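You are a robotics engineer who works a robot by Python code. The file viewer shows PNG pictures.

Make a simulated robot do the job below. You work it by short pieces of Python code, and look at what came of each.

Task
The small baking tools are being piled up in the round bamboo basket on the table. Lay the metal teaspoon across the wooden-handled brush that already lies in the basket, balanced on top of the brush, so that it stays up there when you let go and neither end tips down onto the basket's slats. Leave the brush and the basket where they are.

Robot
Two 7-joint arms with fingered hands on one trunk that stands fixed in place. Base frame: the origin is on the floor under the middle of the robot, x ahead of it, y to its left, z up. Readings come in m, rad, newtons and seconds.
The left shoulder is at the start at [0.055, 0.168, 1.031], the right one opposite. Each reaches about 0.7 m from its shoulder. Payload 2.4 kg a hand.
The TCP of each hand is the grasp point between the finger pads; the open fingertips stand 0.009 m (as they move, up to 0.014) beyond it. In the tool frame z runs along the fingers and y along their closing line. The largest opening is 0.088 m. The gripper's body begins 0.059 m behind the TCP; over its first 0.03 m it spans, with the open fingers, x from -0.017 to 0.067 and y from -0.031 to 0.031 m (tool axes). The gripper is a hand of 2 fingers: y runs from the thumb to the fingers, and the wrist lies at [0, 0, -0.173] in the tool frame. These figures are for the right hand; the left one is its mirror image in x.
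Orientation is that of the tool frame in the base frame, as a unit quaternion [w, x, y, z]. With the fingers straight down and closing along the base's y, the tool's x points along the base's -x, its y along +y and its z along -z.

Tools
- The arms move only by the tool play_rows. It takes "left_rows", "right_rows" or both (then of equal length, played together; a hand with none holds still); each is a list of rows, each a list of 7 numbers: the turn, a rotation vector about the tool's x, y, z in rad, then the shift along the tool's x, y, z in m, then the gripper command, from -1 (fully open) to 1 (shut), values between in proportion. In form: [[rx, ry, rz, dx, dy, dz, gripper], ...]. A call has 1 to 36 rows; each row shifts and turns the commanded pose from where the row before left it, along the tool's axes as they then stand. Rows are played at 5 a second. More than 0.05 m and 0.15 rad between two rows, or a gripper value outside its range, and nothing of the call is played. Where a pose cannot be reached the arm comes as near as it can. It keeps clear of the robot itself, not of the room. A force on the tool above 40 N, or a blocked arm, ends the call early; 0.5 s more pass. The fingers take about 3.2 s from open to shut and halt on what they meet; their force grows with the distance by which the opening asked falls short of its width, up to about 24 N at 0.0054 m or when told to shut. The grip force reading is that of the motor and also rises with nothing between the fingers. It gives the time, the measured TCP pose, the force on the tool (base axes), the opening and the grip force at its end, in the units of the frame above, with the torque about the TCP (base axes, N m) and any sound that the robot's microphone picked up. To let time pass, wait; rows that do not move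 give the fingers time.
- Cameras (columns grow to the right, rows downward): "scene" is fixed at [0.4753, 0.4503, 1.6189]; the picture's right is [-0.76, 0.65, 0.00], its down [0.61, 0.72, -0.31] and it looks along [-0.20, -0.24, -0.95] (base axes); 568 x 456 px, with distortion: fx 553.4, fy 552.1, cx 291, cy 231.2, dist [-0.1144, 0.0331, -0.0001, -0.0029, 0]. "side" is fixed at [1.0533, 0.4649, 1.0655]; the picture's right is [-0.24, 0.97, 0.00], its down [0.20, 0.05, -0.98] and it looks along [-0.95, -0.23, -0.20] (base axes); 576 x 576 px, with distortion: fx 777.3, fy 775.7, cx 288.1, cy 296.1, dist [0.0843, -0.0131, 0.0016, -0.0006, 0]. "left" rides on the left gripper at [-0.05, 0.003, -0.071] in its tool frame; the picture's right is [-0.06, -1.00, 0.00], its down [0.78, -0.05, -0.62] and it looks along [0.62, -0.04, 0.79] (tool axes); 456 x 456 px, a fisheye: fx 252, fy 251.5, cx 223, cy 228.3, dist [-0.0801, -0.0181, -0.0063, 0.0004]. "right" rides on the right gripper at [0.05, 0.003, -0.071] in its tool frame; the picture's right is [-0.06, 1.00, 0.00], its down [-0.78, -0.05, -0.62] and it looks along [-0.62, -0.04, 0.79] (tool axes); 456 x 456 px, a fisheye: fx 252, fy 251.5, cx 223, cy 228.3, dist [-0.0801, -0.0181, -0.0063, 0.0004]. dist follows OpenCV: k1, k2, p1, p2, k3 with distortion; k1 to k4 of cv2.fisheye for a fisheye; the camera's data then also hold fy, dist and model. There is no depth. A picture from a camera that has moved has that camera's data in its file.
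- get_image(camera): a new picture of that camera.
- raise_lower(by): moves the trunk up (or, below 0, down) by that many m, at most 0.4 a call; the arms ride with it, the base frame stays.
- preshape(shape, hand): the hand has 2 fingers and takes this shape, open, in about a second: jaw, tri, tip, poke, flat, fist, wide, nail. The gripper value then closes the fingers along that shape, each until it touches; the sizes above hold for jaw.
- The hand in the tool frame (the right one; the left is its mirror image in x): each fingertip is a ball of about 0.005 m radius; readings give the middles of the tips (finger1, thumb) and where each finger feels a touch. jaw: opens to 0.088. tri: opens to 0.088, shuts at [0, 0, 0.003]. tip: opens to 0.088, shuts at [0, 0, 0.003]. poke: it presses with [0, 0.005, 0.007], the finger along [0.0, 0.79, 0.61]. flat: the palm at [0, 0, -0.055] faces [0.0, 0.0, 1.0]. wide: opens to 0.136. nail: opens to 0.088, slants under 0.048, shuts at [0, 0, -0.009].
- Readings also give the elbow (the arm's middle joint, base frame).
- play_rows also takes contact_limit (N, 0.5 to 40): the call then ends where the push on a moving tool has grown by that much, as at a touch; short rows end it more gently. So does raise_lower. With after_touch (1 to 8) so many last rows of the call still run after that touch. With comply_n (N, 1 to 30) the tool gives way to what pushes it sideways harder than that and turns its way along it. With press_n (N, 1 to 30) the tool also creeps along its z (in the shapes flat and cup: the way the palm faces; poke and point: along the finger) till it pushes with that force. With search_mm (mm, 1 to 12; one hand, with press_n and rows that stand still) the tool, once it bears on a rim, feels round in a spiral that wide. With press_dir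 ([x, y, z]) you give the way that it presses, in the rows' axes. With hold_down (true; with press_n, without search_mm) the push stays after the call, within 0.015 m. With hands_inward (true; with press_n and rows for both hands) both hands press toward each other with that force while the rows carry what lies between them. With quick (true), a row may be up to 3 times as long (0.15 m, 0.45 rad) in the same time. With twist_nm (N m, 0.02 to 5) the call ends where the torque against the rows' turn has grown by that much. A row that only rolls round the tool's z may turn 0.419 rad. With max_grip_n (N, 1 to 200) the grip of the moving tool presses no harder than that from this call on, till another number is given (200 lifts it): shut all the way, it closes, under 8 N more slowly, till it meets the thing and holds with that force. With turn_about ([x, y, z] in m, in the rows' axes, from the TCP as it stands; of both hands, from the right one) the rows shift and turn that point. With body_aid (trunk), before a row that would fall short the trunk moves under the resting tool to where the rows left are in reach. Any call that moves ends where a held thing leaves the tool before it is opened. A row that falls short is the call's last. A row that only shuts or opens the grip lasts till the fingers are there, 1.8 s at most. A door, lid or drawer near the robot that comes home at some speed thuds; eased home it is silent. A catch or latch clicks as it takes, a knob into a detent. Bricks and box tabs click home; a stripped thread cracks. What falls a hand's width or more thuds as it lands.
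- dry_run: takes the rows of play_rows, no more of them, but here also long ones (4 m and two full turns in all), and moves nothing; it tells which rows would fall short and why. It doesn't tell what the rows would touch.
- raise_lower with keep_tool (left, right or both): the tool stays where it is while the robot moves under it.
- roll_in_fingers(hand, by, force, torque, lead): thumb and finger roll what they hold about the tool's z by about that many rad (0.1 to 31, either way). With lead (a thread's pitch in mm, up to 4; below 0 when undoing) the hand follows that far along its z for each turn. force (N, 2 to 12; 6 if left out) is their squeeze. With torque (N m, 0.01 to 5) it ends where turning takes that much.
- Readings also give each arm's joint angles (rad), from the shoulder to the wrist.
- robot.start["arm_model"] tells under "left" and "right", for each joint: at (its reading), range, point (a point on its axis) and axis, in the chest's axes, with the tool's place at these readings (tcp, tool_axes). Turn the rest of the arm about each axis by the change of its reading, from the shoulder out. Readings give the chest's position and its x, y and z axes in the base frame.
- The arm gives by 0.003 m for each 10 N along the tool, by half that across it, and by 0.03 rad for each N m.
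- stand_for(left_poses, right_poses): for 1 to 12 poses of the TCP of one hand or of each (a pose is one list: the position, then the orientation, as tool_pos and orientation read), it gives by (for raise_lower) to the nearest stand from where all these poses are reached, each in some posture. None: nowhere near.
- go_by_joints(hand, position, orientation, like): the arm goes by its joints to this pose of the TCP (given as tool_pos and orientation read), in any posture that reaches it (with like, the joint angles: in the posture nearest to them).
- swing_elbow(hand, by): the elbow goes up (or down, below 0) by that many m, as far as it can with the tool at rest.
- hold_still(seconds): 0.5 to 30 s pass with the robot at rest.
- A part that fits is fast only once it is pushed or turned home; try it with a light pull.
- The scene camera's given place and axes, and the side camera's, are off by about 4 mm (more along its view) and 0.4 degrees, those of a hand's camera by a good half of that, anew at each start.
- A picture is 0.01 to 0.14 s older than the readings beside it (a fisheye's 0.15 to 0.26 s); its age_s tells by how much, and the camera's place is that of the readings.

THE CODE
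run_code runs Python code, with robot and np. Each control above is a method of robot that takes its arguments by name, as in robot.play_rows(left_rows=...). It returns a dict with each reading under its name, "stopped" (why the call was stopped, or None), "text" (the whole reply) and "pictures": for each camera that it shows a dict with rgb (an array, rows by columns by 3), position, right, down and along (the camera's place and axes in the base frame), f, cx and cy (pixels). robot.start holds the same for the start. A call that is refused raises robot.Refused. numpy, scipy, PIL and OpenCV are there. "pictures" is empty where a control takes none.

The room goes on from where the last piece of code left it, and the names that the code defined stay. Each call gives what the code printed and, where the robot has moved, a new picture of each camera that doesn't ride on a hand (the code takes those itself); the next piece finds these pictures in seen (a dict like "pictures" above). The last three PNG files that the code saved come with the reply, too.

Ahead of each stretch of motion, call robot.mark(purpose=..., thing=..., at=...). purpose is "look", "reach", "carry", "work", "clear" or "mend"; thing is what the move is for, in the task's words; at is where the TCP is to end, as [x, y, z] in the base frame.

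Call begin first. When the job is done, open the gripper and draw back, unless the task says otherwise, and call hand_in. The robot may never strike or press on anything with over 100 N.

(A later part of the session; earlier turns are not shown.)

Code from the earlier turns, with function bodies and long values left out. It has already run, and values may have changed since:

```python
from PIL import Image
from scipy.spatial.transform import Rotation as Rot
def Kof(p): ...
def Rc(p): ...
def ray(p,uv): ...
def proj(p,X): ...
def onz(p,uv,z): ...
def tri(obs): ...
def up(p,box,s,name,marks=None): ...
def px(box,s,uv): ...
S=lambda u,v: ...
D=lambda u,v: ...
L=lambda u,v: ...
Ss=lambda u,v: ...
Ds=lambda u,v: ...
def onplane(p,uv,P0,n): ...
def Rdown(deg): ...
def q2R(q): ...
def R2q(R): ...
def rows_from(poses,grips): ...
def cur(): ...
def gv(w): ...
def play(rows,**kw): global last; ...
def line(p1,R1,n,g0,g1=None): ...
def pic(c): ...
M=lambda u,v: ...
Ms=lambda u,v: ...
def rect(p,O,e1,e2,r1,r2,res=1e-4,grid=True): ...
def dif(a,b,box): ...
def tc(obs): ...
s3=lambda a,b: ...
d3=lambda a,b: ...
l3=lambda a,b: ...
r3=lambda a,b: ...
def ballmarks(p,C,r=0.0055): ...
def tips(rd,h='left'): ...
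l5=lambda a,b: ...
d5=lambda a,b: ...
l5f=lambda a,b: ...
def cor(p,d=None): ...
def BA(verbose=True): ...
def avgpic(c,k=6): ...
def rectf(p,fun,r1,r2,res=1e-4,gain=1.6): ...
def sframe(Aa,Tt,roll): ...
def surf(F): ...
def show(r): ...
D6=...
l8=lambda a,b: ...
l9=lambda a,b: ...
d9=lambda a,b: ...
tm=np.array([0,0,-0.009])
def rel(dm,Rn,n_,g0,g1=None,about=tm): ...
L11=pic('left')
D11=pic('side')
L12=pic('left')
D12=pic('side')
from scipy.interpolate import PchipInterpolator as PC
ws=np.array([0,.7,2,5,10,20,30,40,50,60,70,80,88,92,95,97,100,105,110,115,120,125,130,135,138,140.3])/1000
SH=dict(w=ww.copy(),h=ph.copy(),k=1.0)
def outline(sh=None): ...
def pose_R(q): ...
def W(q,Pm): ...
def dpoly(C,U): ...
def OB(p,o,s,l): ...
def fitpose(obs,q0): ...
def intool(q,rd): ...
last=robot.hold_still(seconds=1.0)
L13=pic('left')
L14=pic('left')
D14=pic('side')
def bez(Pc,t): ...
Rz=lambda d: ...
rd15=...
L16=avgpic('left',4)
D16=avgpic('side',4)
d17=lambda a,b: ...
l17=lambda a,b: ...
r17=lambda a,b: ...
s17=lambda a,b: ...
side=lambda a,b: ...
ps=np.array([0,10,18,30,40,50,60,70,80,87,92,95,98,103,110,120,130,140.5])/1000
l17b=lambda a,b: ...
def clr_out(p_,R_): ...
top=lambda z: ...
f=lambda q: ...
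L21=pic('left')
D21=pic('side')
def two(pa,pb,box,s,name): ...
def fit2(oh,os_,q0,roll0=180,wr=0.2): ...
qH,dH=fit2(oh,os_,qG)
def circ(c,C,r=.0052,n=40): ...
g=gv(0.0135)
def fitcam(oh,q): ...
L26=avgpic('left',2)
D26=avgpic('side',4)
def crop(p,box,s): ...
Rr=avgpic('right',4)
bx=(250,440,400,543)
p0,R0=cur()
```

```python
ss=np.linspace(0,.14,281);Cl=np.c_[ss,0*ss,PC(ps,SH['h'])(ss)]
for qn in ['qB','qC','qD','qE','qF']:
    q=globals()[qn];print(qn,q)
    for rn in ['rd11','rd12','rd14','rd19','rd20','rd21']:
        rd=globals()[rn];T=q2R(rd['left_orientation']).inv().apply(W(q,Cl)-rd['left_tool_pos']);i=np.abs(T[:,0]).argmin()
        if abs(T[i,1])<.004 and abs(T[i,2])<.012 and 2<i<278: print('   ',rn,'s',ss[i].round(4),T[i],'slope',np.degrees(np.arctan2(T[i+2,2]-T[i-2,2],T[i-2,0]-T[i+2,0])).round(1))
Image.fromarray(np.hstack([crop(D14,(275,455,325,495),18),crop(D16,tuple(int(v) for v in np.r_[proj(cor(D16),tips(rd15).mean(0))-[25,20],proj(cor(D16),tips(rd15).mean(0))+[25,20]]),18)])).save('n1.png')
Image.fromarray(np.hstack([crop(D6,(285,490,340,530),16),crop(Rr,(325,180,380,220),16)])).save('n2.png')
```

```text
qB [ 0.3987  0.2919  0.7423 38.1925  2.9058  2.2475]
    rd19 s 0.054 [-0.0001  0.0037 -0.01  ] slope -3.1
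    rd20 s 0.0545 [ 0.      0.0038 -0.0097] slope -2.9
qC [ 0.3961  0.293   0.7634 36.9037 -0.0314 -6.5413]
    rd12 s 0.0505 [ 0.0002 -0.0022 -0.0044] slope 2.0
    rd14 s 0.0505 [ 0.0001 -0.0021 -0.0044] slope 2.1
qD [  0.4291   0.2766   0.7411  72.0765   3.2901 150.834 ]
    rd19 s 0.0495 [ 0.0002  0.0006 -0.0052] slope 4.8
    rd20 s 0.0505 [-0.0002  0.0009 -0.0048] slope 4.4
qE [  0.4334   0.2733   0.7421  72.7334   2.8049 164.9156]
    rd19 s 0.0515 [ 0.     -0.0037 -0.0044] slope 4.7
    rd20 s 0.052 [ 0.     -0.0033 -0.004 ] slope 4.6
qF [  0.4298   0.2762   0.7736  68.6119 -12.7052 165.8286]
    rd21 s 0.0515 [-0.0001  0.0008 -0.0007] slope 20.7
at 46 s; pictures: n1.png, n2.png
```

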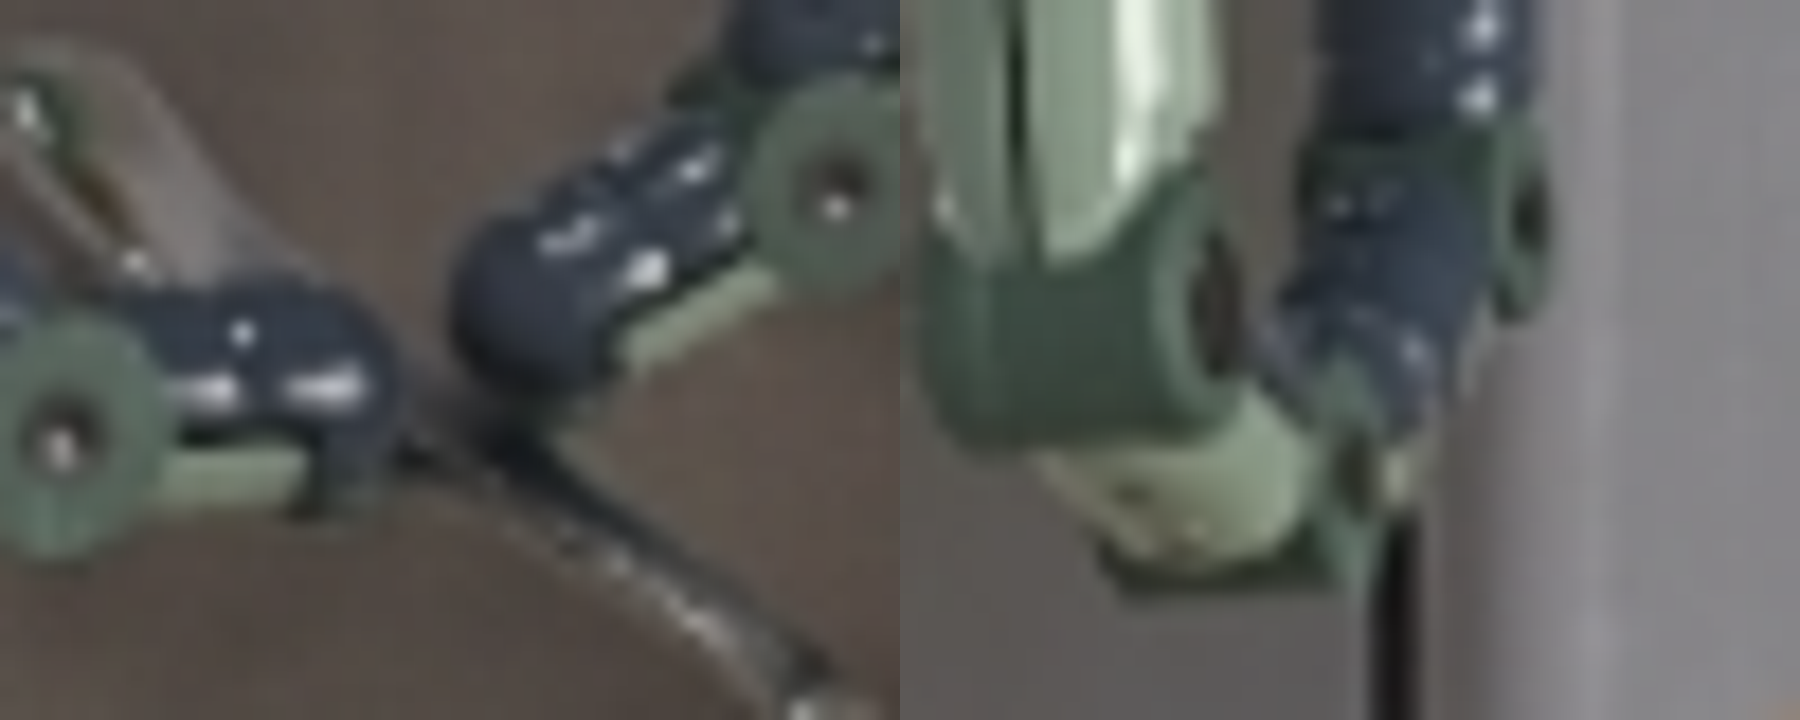

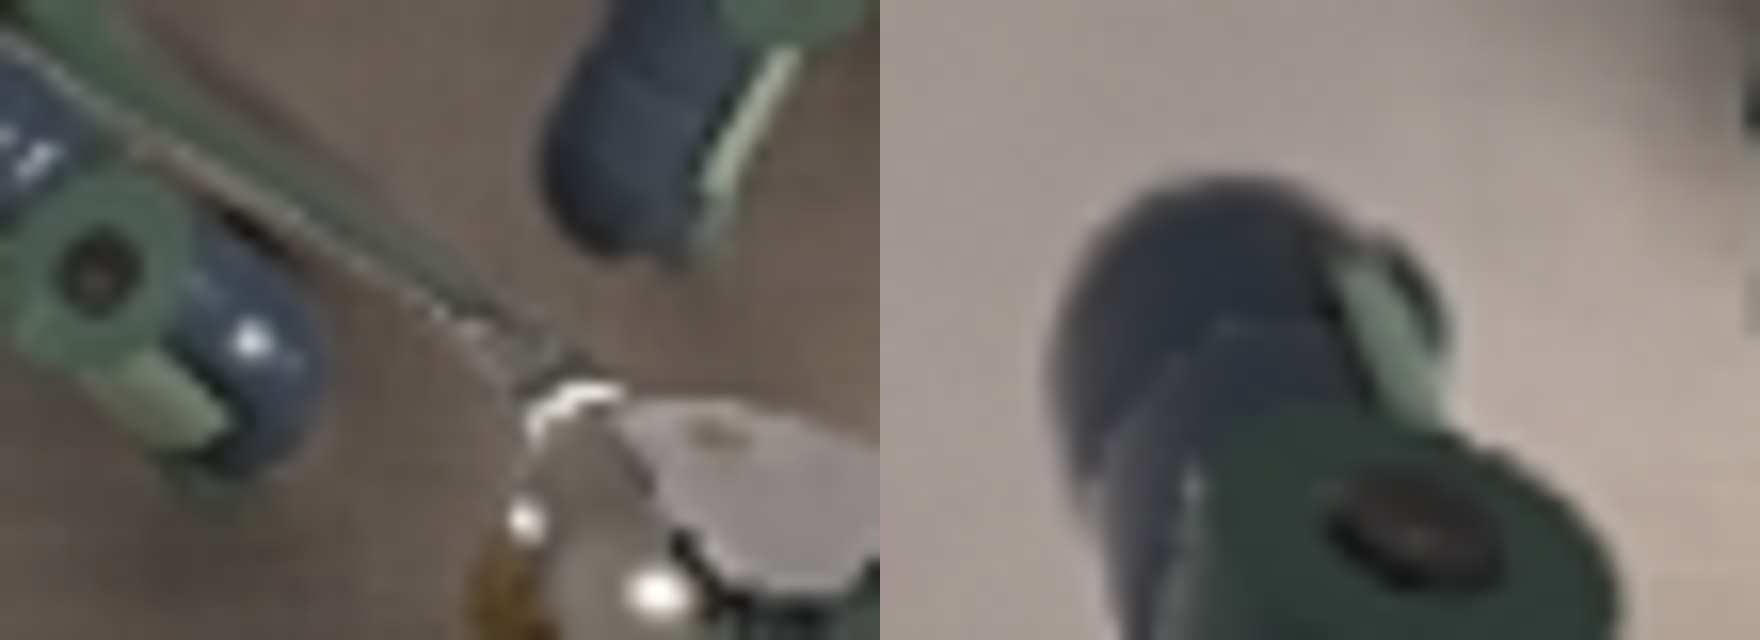

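```python
p0,R0=cur()
Rn=R0*Rot.from_euler('y',10,degrees=True)
if Rn.apply([-1,0,0])[2]>0: Rn=R0*Rot.from_euler('y',-10,degrees=True)
print((R0.inv()*Rn).as_rotvec())
robot.mark(purpose='mend',thing='metal teaspoon',at=[float(v) for v in p0+[0,0,.002]])
rows=[[0,0,0,0,0,0,g]]+rel([0,0,.002],Rn,4,g)+[[0,0,0,0,0,0,g]]*2
rd27=play(rows)
L27=avgpic('left',6);D27=avgpic('side',10)
up(D27,(265,478,325,523),24,'b.png');up(L27,(60,0,396,380),4,'a.png');up(D27,(235,440,405,550),10,'c.png');
```

```text
[-0.      0.1745 -0.    ]
time_s: 48.2
left_tool_pos: [0.4481, 0.3241, 0.7429]
left_orientation: [-0.069, -0.579, 0.811, -0.049]
left_contact_force: [0.5, -0.8, -0.5]
left_mean force: [0.07, 0.3, 0.18]
left_torque: [-0.02, 0.0, 0.02]
left_gripper_width: 0.0125
left_grip_force: 0.0
left_fingertips: [[0.0002, 0.012, -0.0076], [-0.0001, -0.0133, -0.0093]]
left_joint angles: [-1.15, 2.339, 0.517, 1.253, -0.794, 0.918, -0.328]
left joints allow a turn about the tool's z of: [2.618, -3.491]
at 48 s; pictures: scene, side, b.png, a.png, c.png
```

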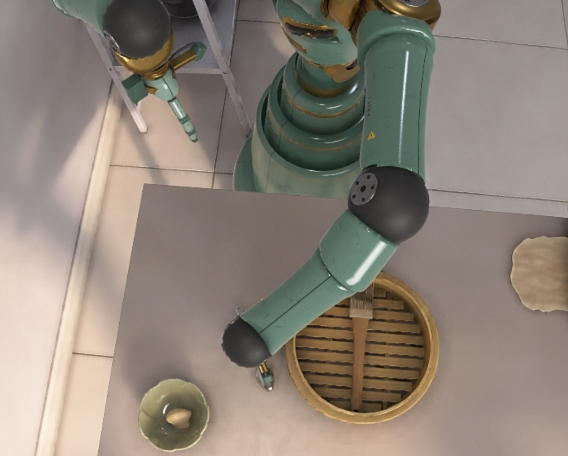

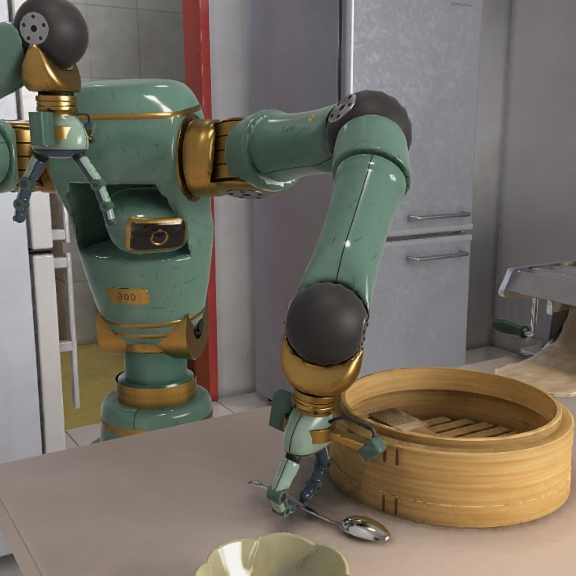

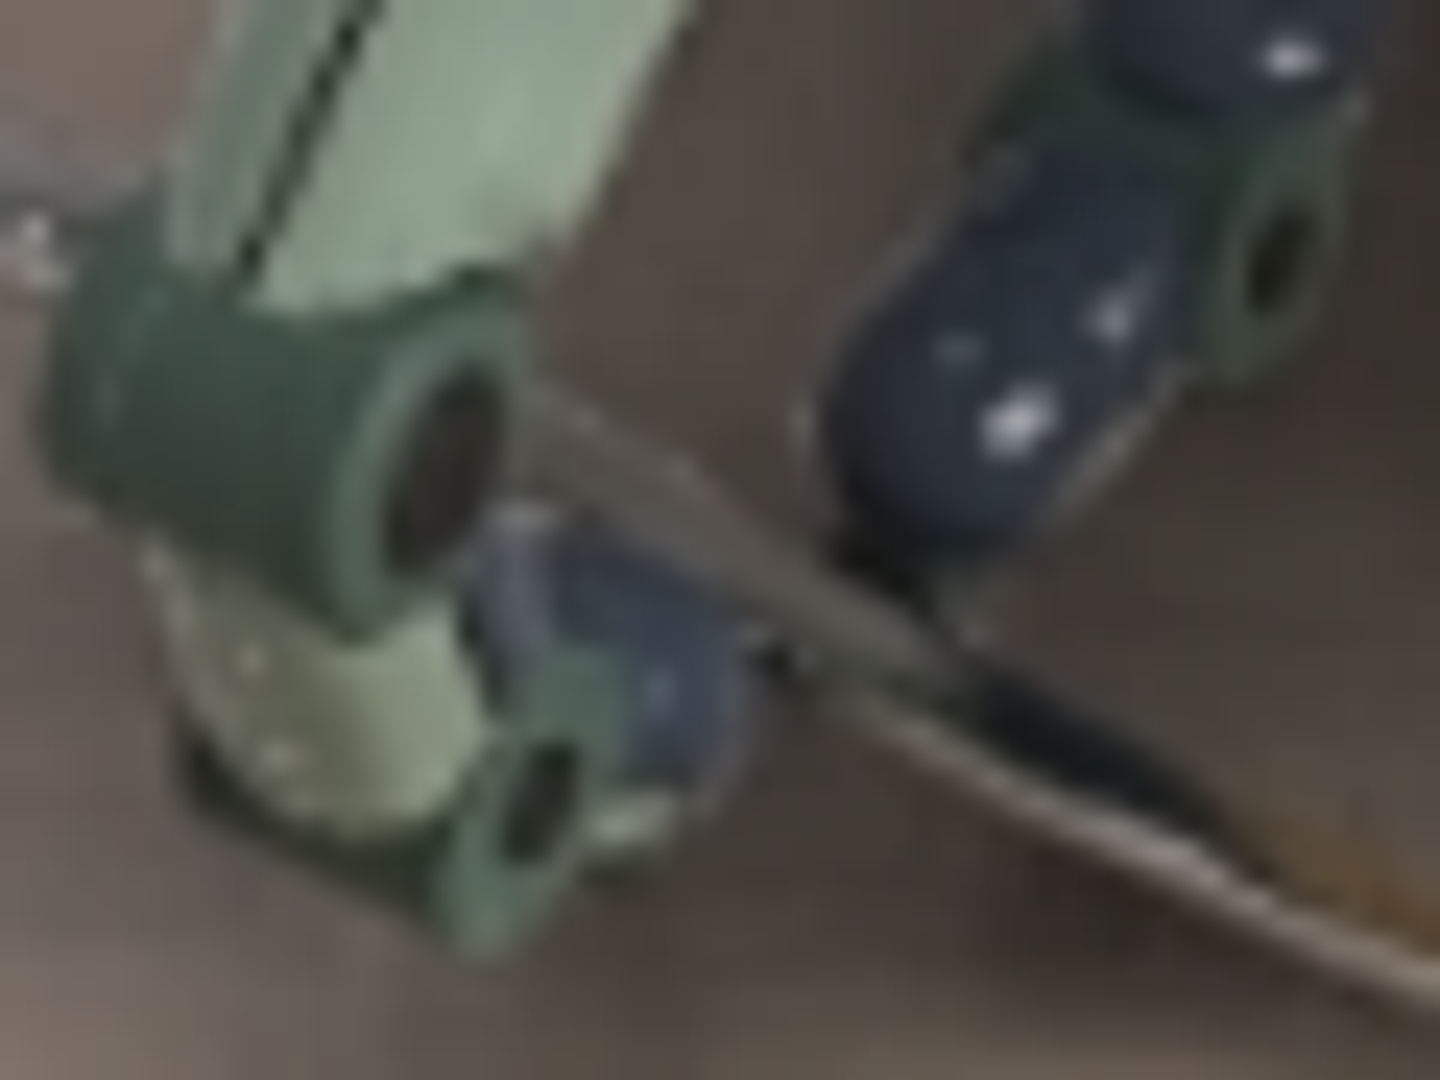

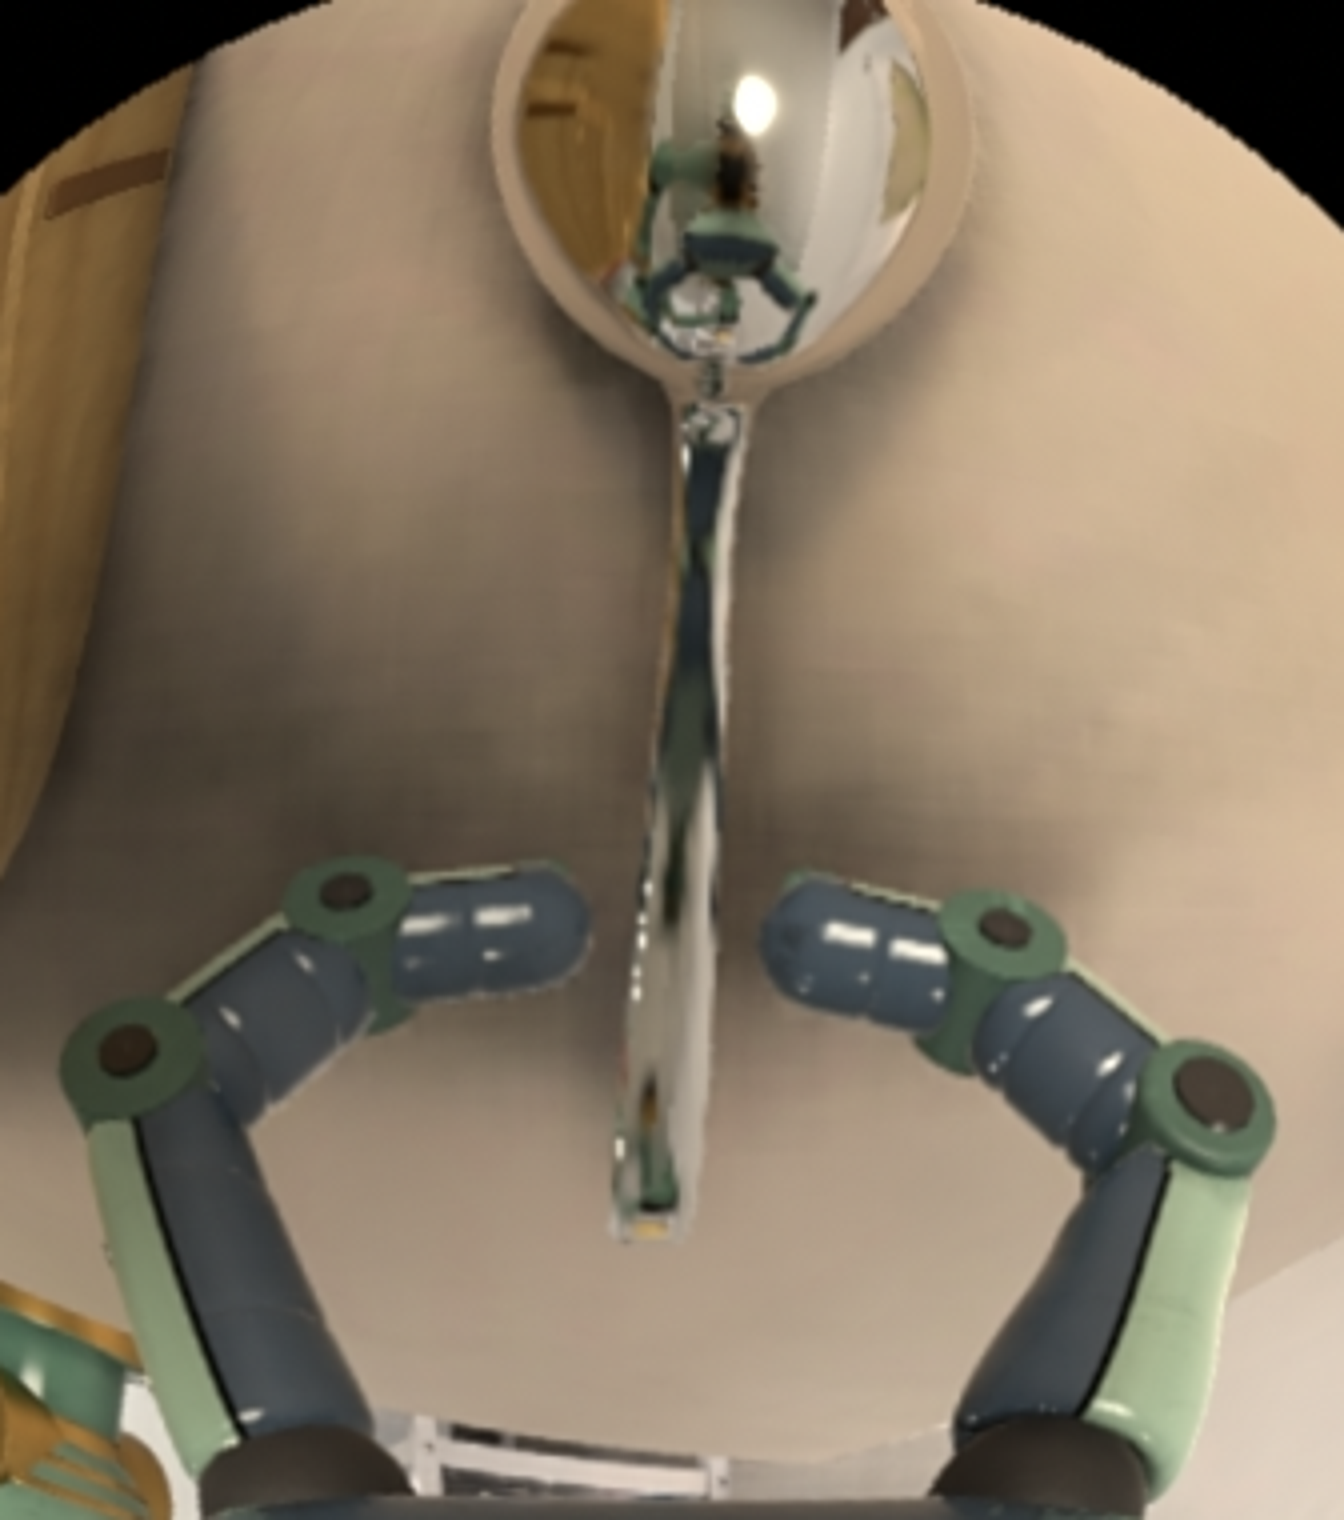

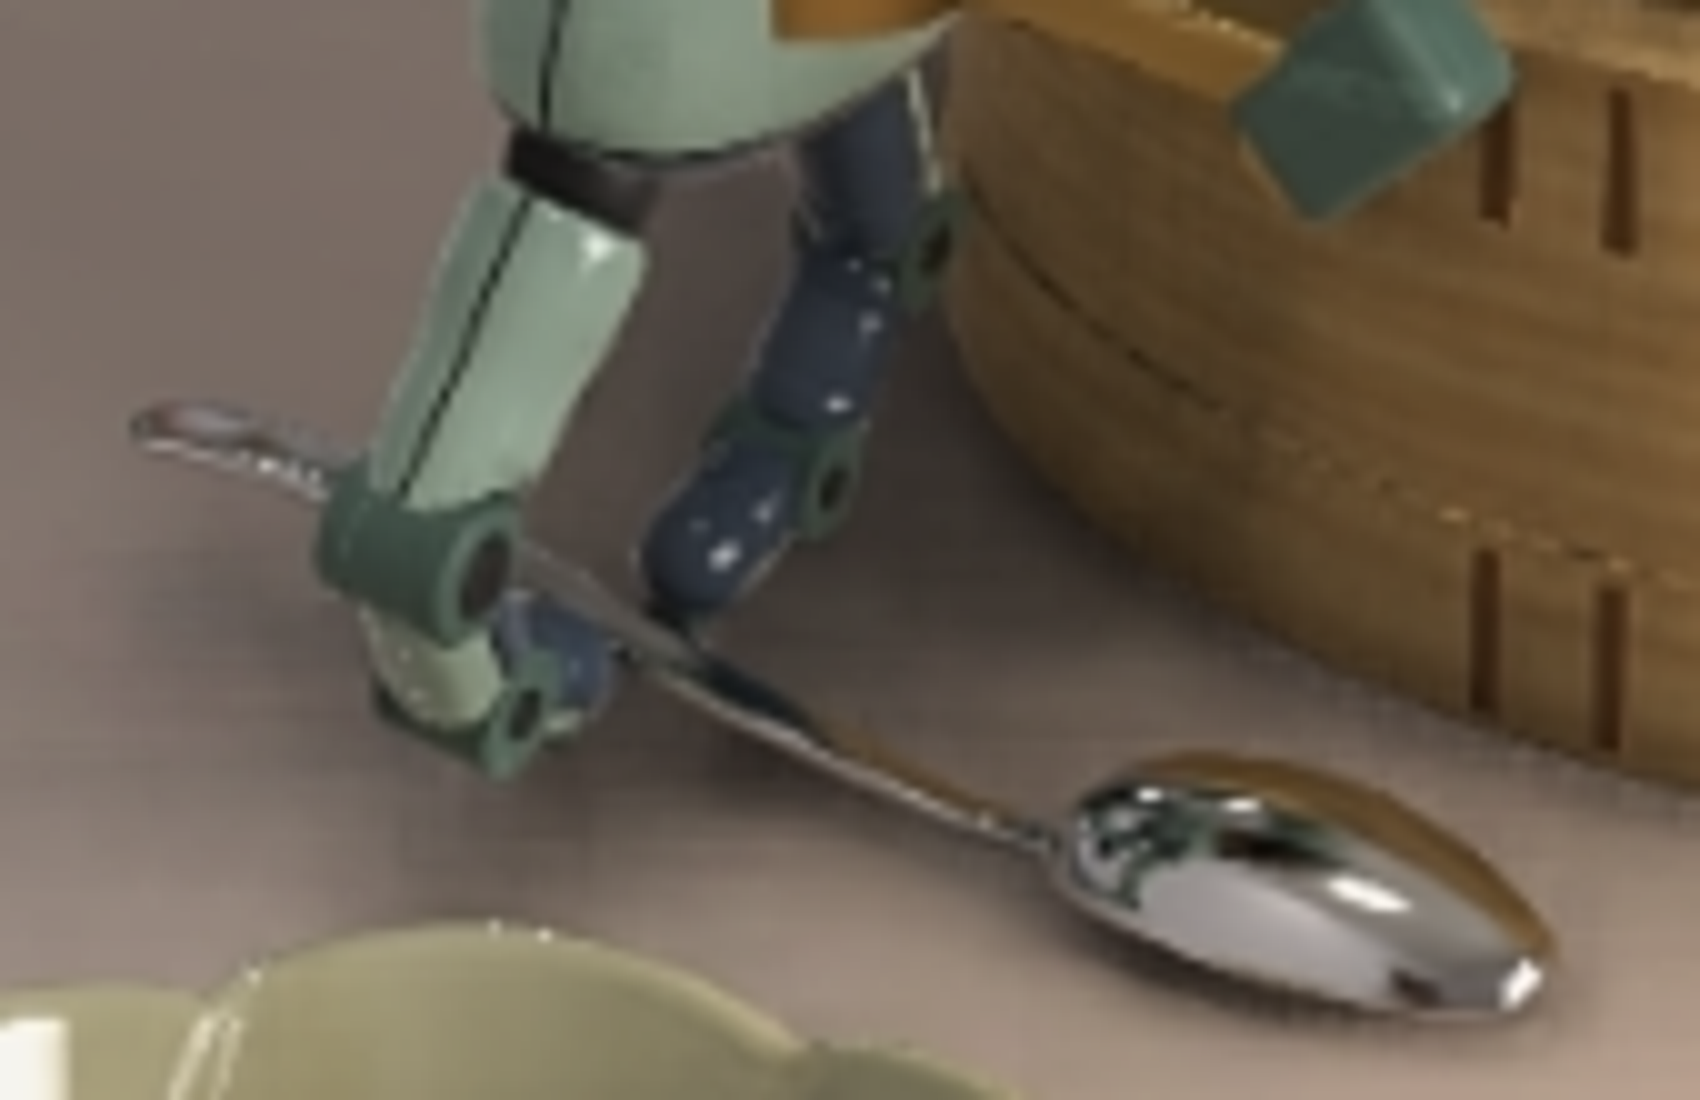

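```python
rd28=play([[0,0,0,0,0,0.0006,g],[0,0,0,0,0,0,1],[0,0,0,0,0,0,1]],max_grip_n=8)
L28=avgpic('left',2);D28=avgpic('side',4)
up(D28,(265,478,325,523),24,'b.png');up(L28,(60,0,396,380),4,'a.png');up(D28,(235,440,405,550),10,'c.png');
```

```text
time_s: 49.7
left_tool_pos: [0.4484, 0.3236, 0.7422]
left_orientation: [-0.069, -0.579, 0.811, -0.049]
left_contact_force: [-1.5, 0.8, 0.1]
left_mean force: [-0.05, 0.0, 0.28]
left_torque: [0.02, -0.04, -0.02]
left_gripper_width: 0.0022
left_grip_force: 8.1
left_fingertips: [[-0.0002, 0.0054, -0.0094], [0.0001, -0.0076, -0.0086]]
left_touch: [[0.0008, 0.0024, -0.0071], [0.0023, -0.0039, -0.0052]]
left_joint angles: [-1.154, 2.342, 0.518, 1.248, -0.794, 0.916, -0.328]
left joints allow a turn about the tool's z of: [2.618, -3.491]
at 50 s; pictures: scene, side, b.png, a.png, c.png
```

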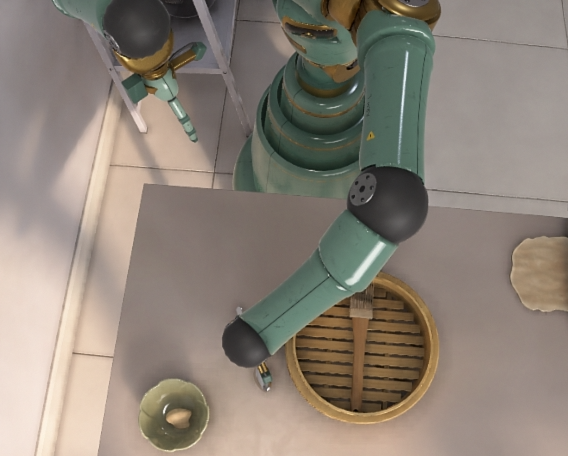

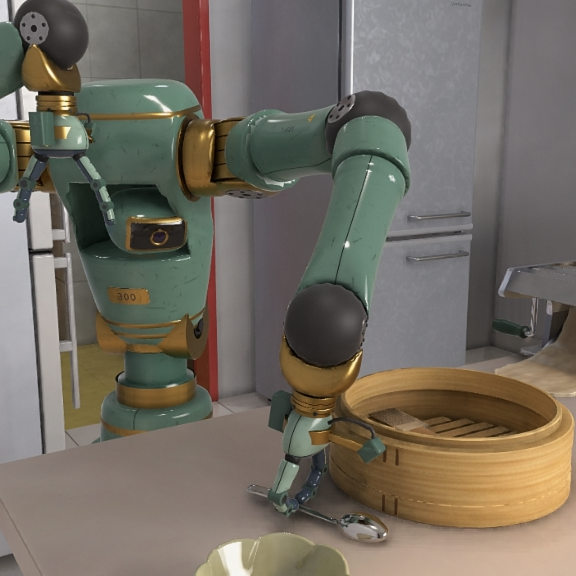

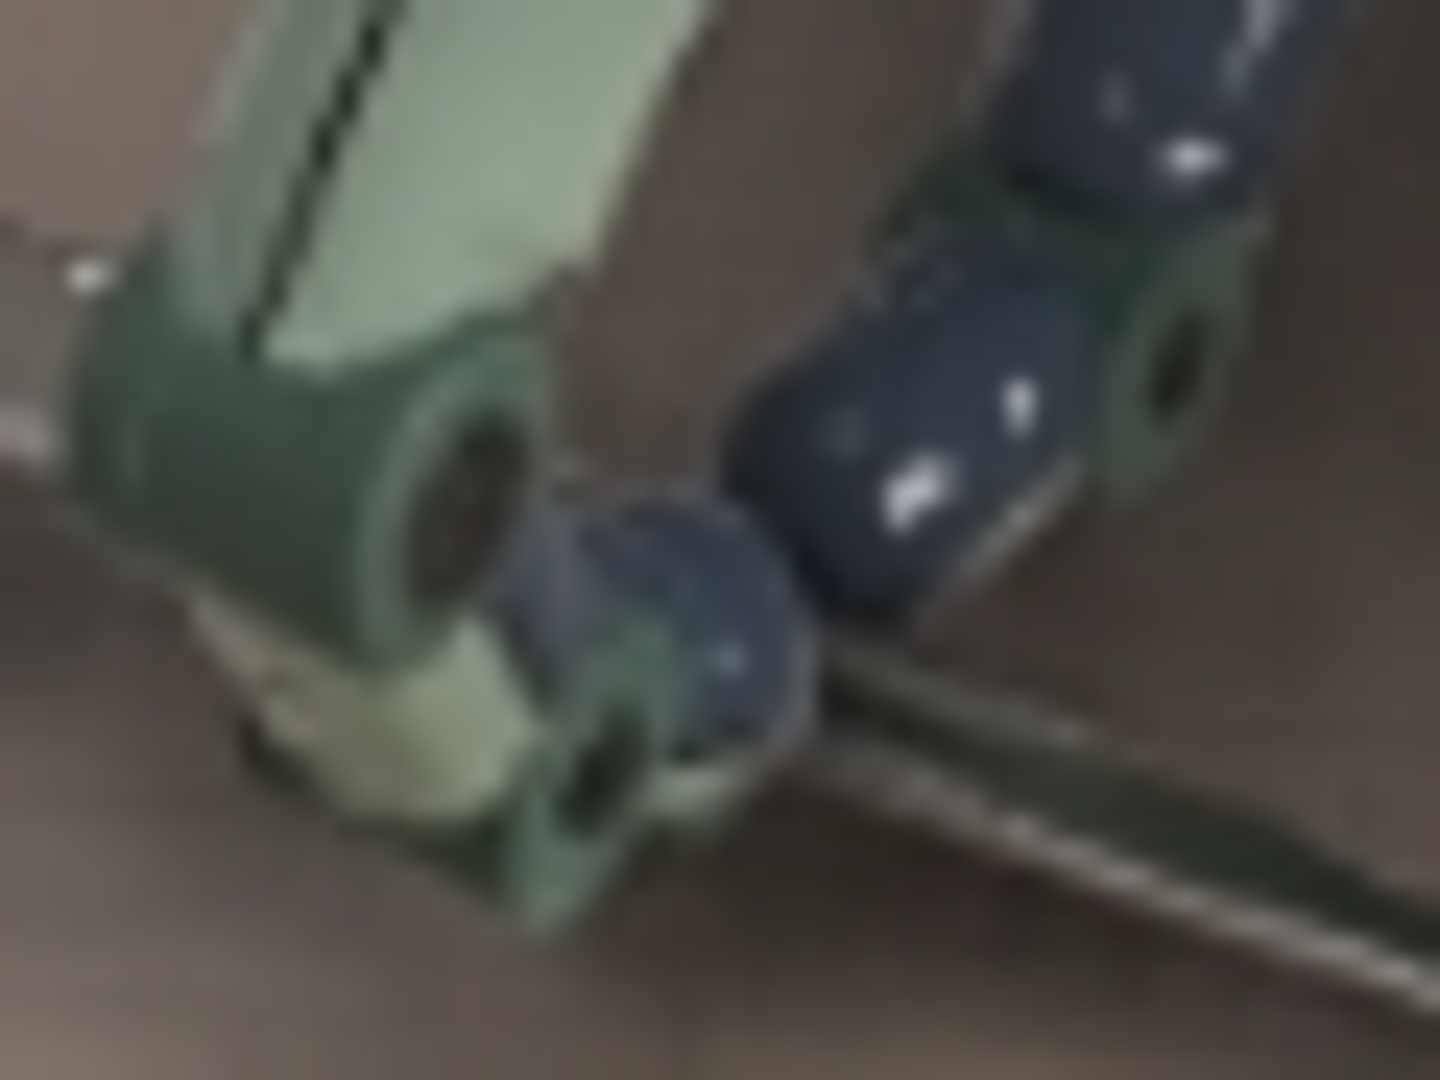

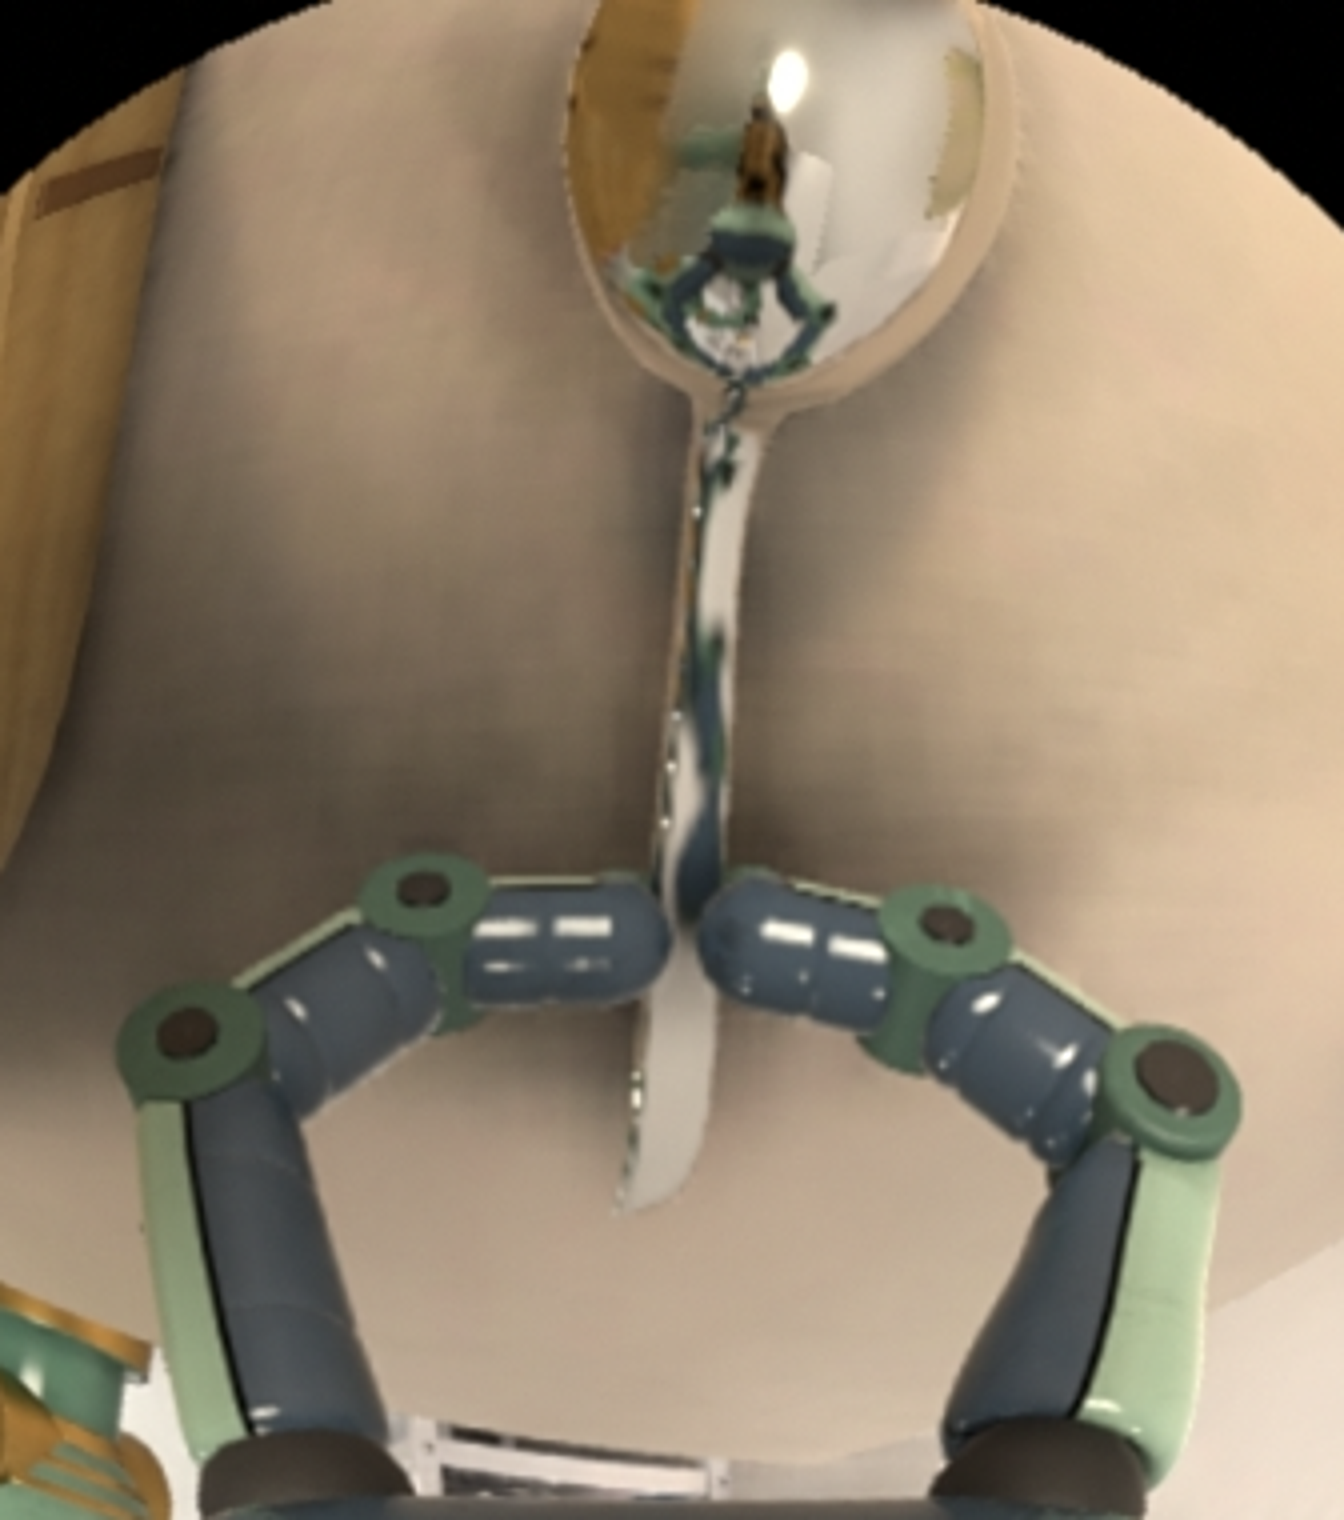

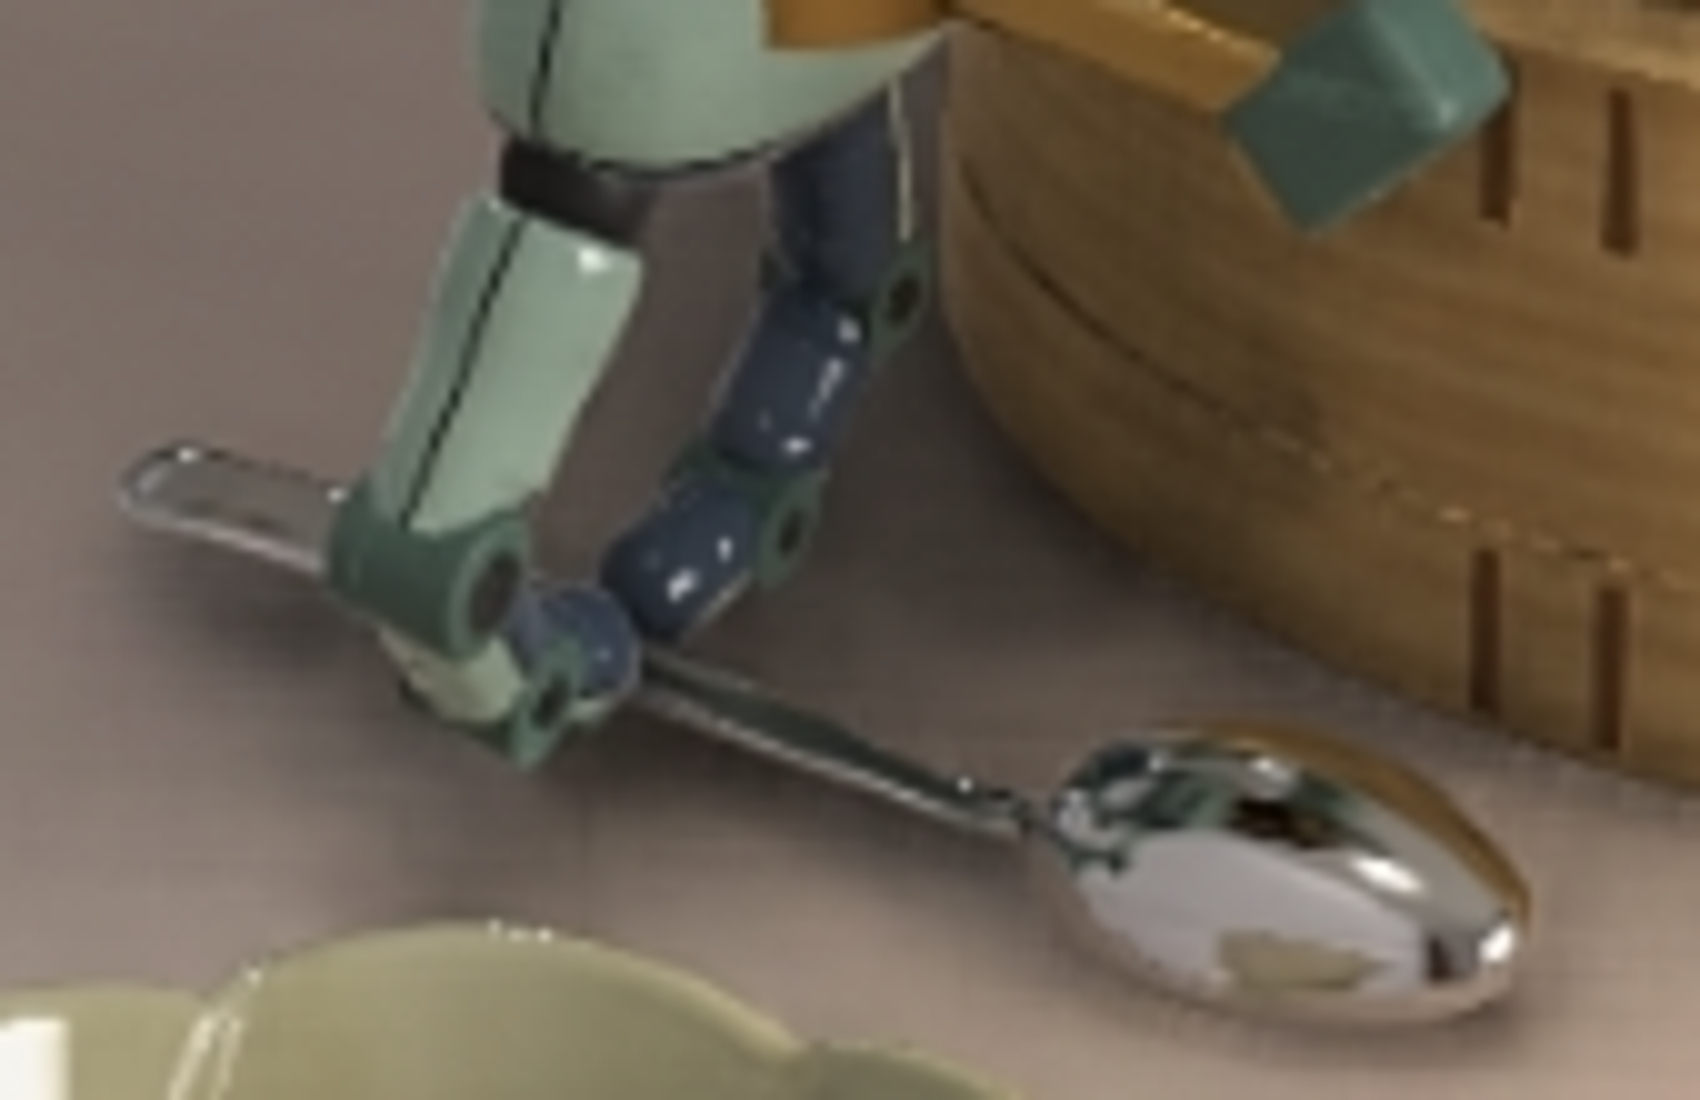

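```python
oh=OB(L28,(60,0),4,[(617,1208),(628,1100),(636,1020),(656,850),(670,720),(684,560),(692,400),(640,358),(590,280),(563,150),(585,20),(690,1185),(712,1100),(721,1020),(732,850),(738,720),(748,560),(775,425),(860,390),(950,300),(1018,150),(1005,30),(650,1210)])
os_=OB(D28,(235,440),10,[(120,490),(185,446),(300,480),(200,535),(300,566),(700,665),(850,735),(980,785),(700,728),(850,790),(980,832),(1045,880),(1120,962),(1250,1012),(1380,1025),(1490,995)])
q28,d28=fit2(oh,os_,np.r_[qH[:4],-2,160],wr=0.)
qq=q28.copy();qq[:3]-=d28;intool(qq,rd28)
ch=cor(L28);ch['position']=ch['position']+d28
up(L28,(60,0,396,340),4,'a.png',proj(ch,W(q28,outline())));up(D28,(235,440,405,550),10,'b.png',proj(cor(D28),W(q28,outline())))
print('lowest rim z',W(q28,outline())[:,2].min())
Tb=tri([(ch,px((60,0),4,(760,940))),(cor(D28),px((265,478),24,(668,638)))]);Fb=tri([(ch,px((60,0),4,(611,940))),(cor(D28),px((265,478),24,(862,492)))]);print(Tb,Fb)
for B in (Tb[0],Fb[0]):
    v=pose_R(q28).inv().apply(B-q28[:3]);print(v,'h',PC(ps,SH['h'])(v[0]),'w',PC(ws,SH['w'])(v[0]))
```

```text
[  0.4334   0.2749   0.7495  69.3804  -1.1224 200.4891   0.0002   0.002    0.    ] 1.21
in tool: end [ 0.0533 -0.002   0.0018] yaw,pitch,roll [  -1.6851    8.5829 -159.251 ]
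lowest rim z 0.7416167709320308
(array([0.4569, 0.322 , 0.75  ]), [array([-0.1,  1.8]), array([0.4, 0.6])]) (array([0.4455, 0.3265, 0.7509]), [array([-0.1,  1. ]), array([0.2, 0.3])])
[ 0.0524  0.0045 -0.0034] h 0.0016246582736524596 w 0.0033402794143653856
[ 0.0525 -0.0072  0.0001] h 0.00163771277238081 w 0.0033333501580648447
at 50 s; pictures: a.png, b.png
```

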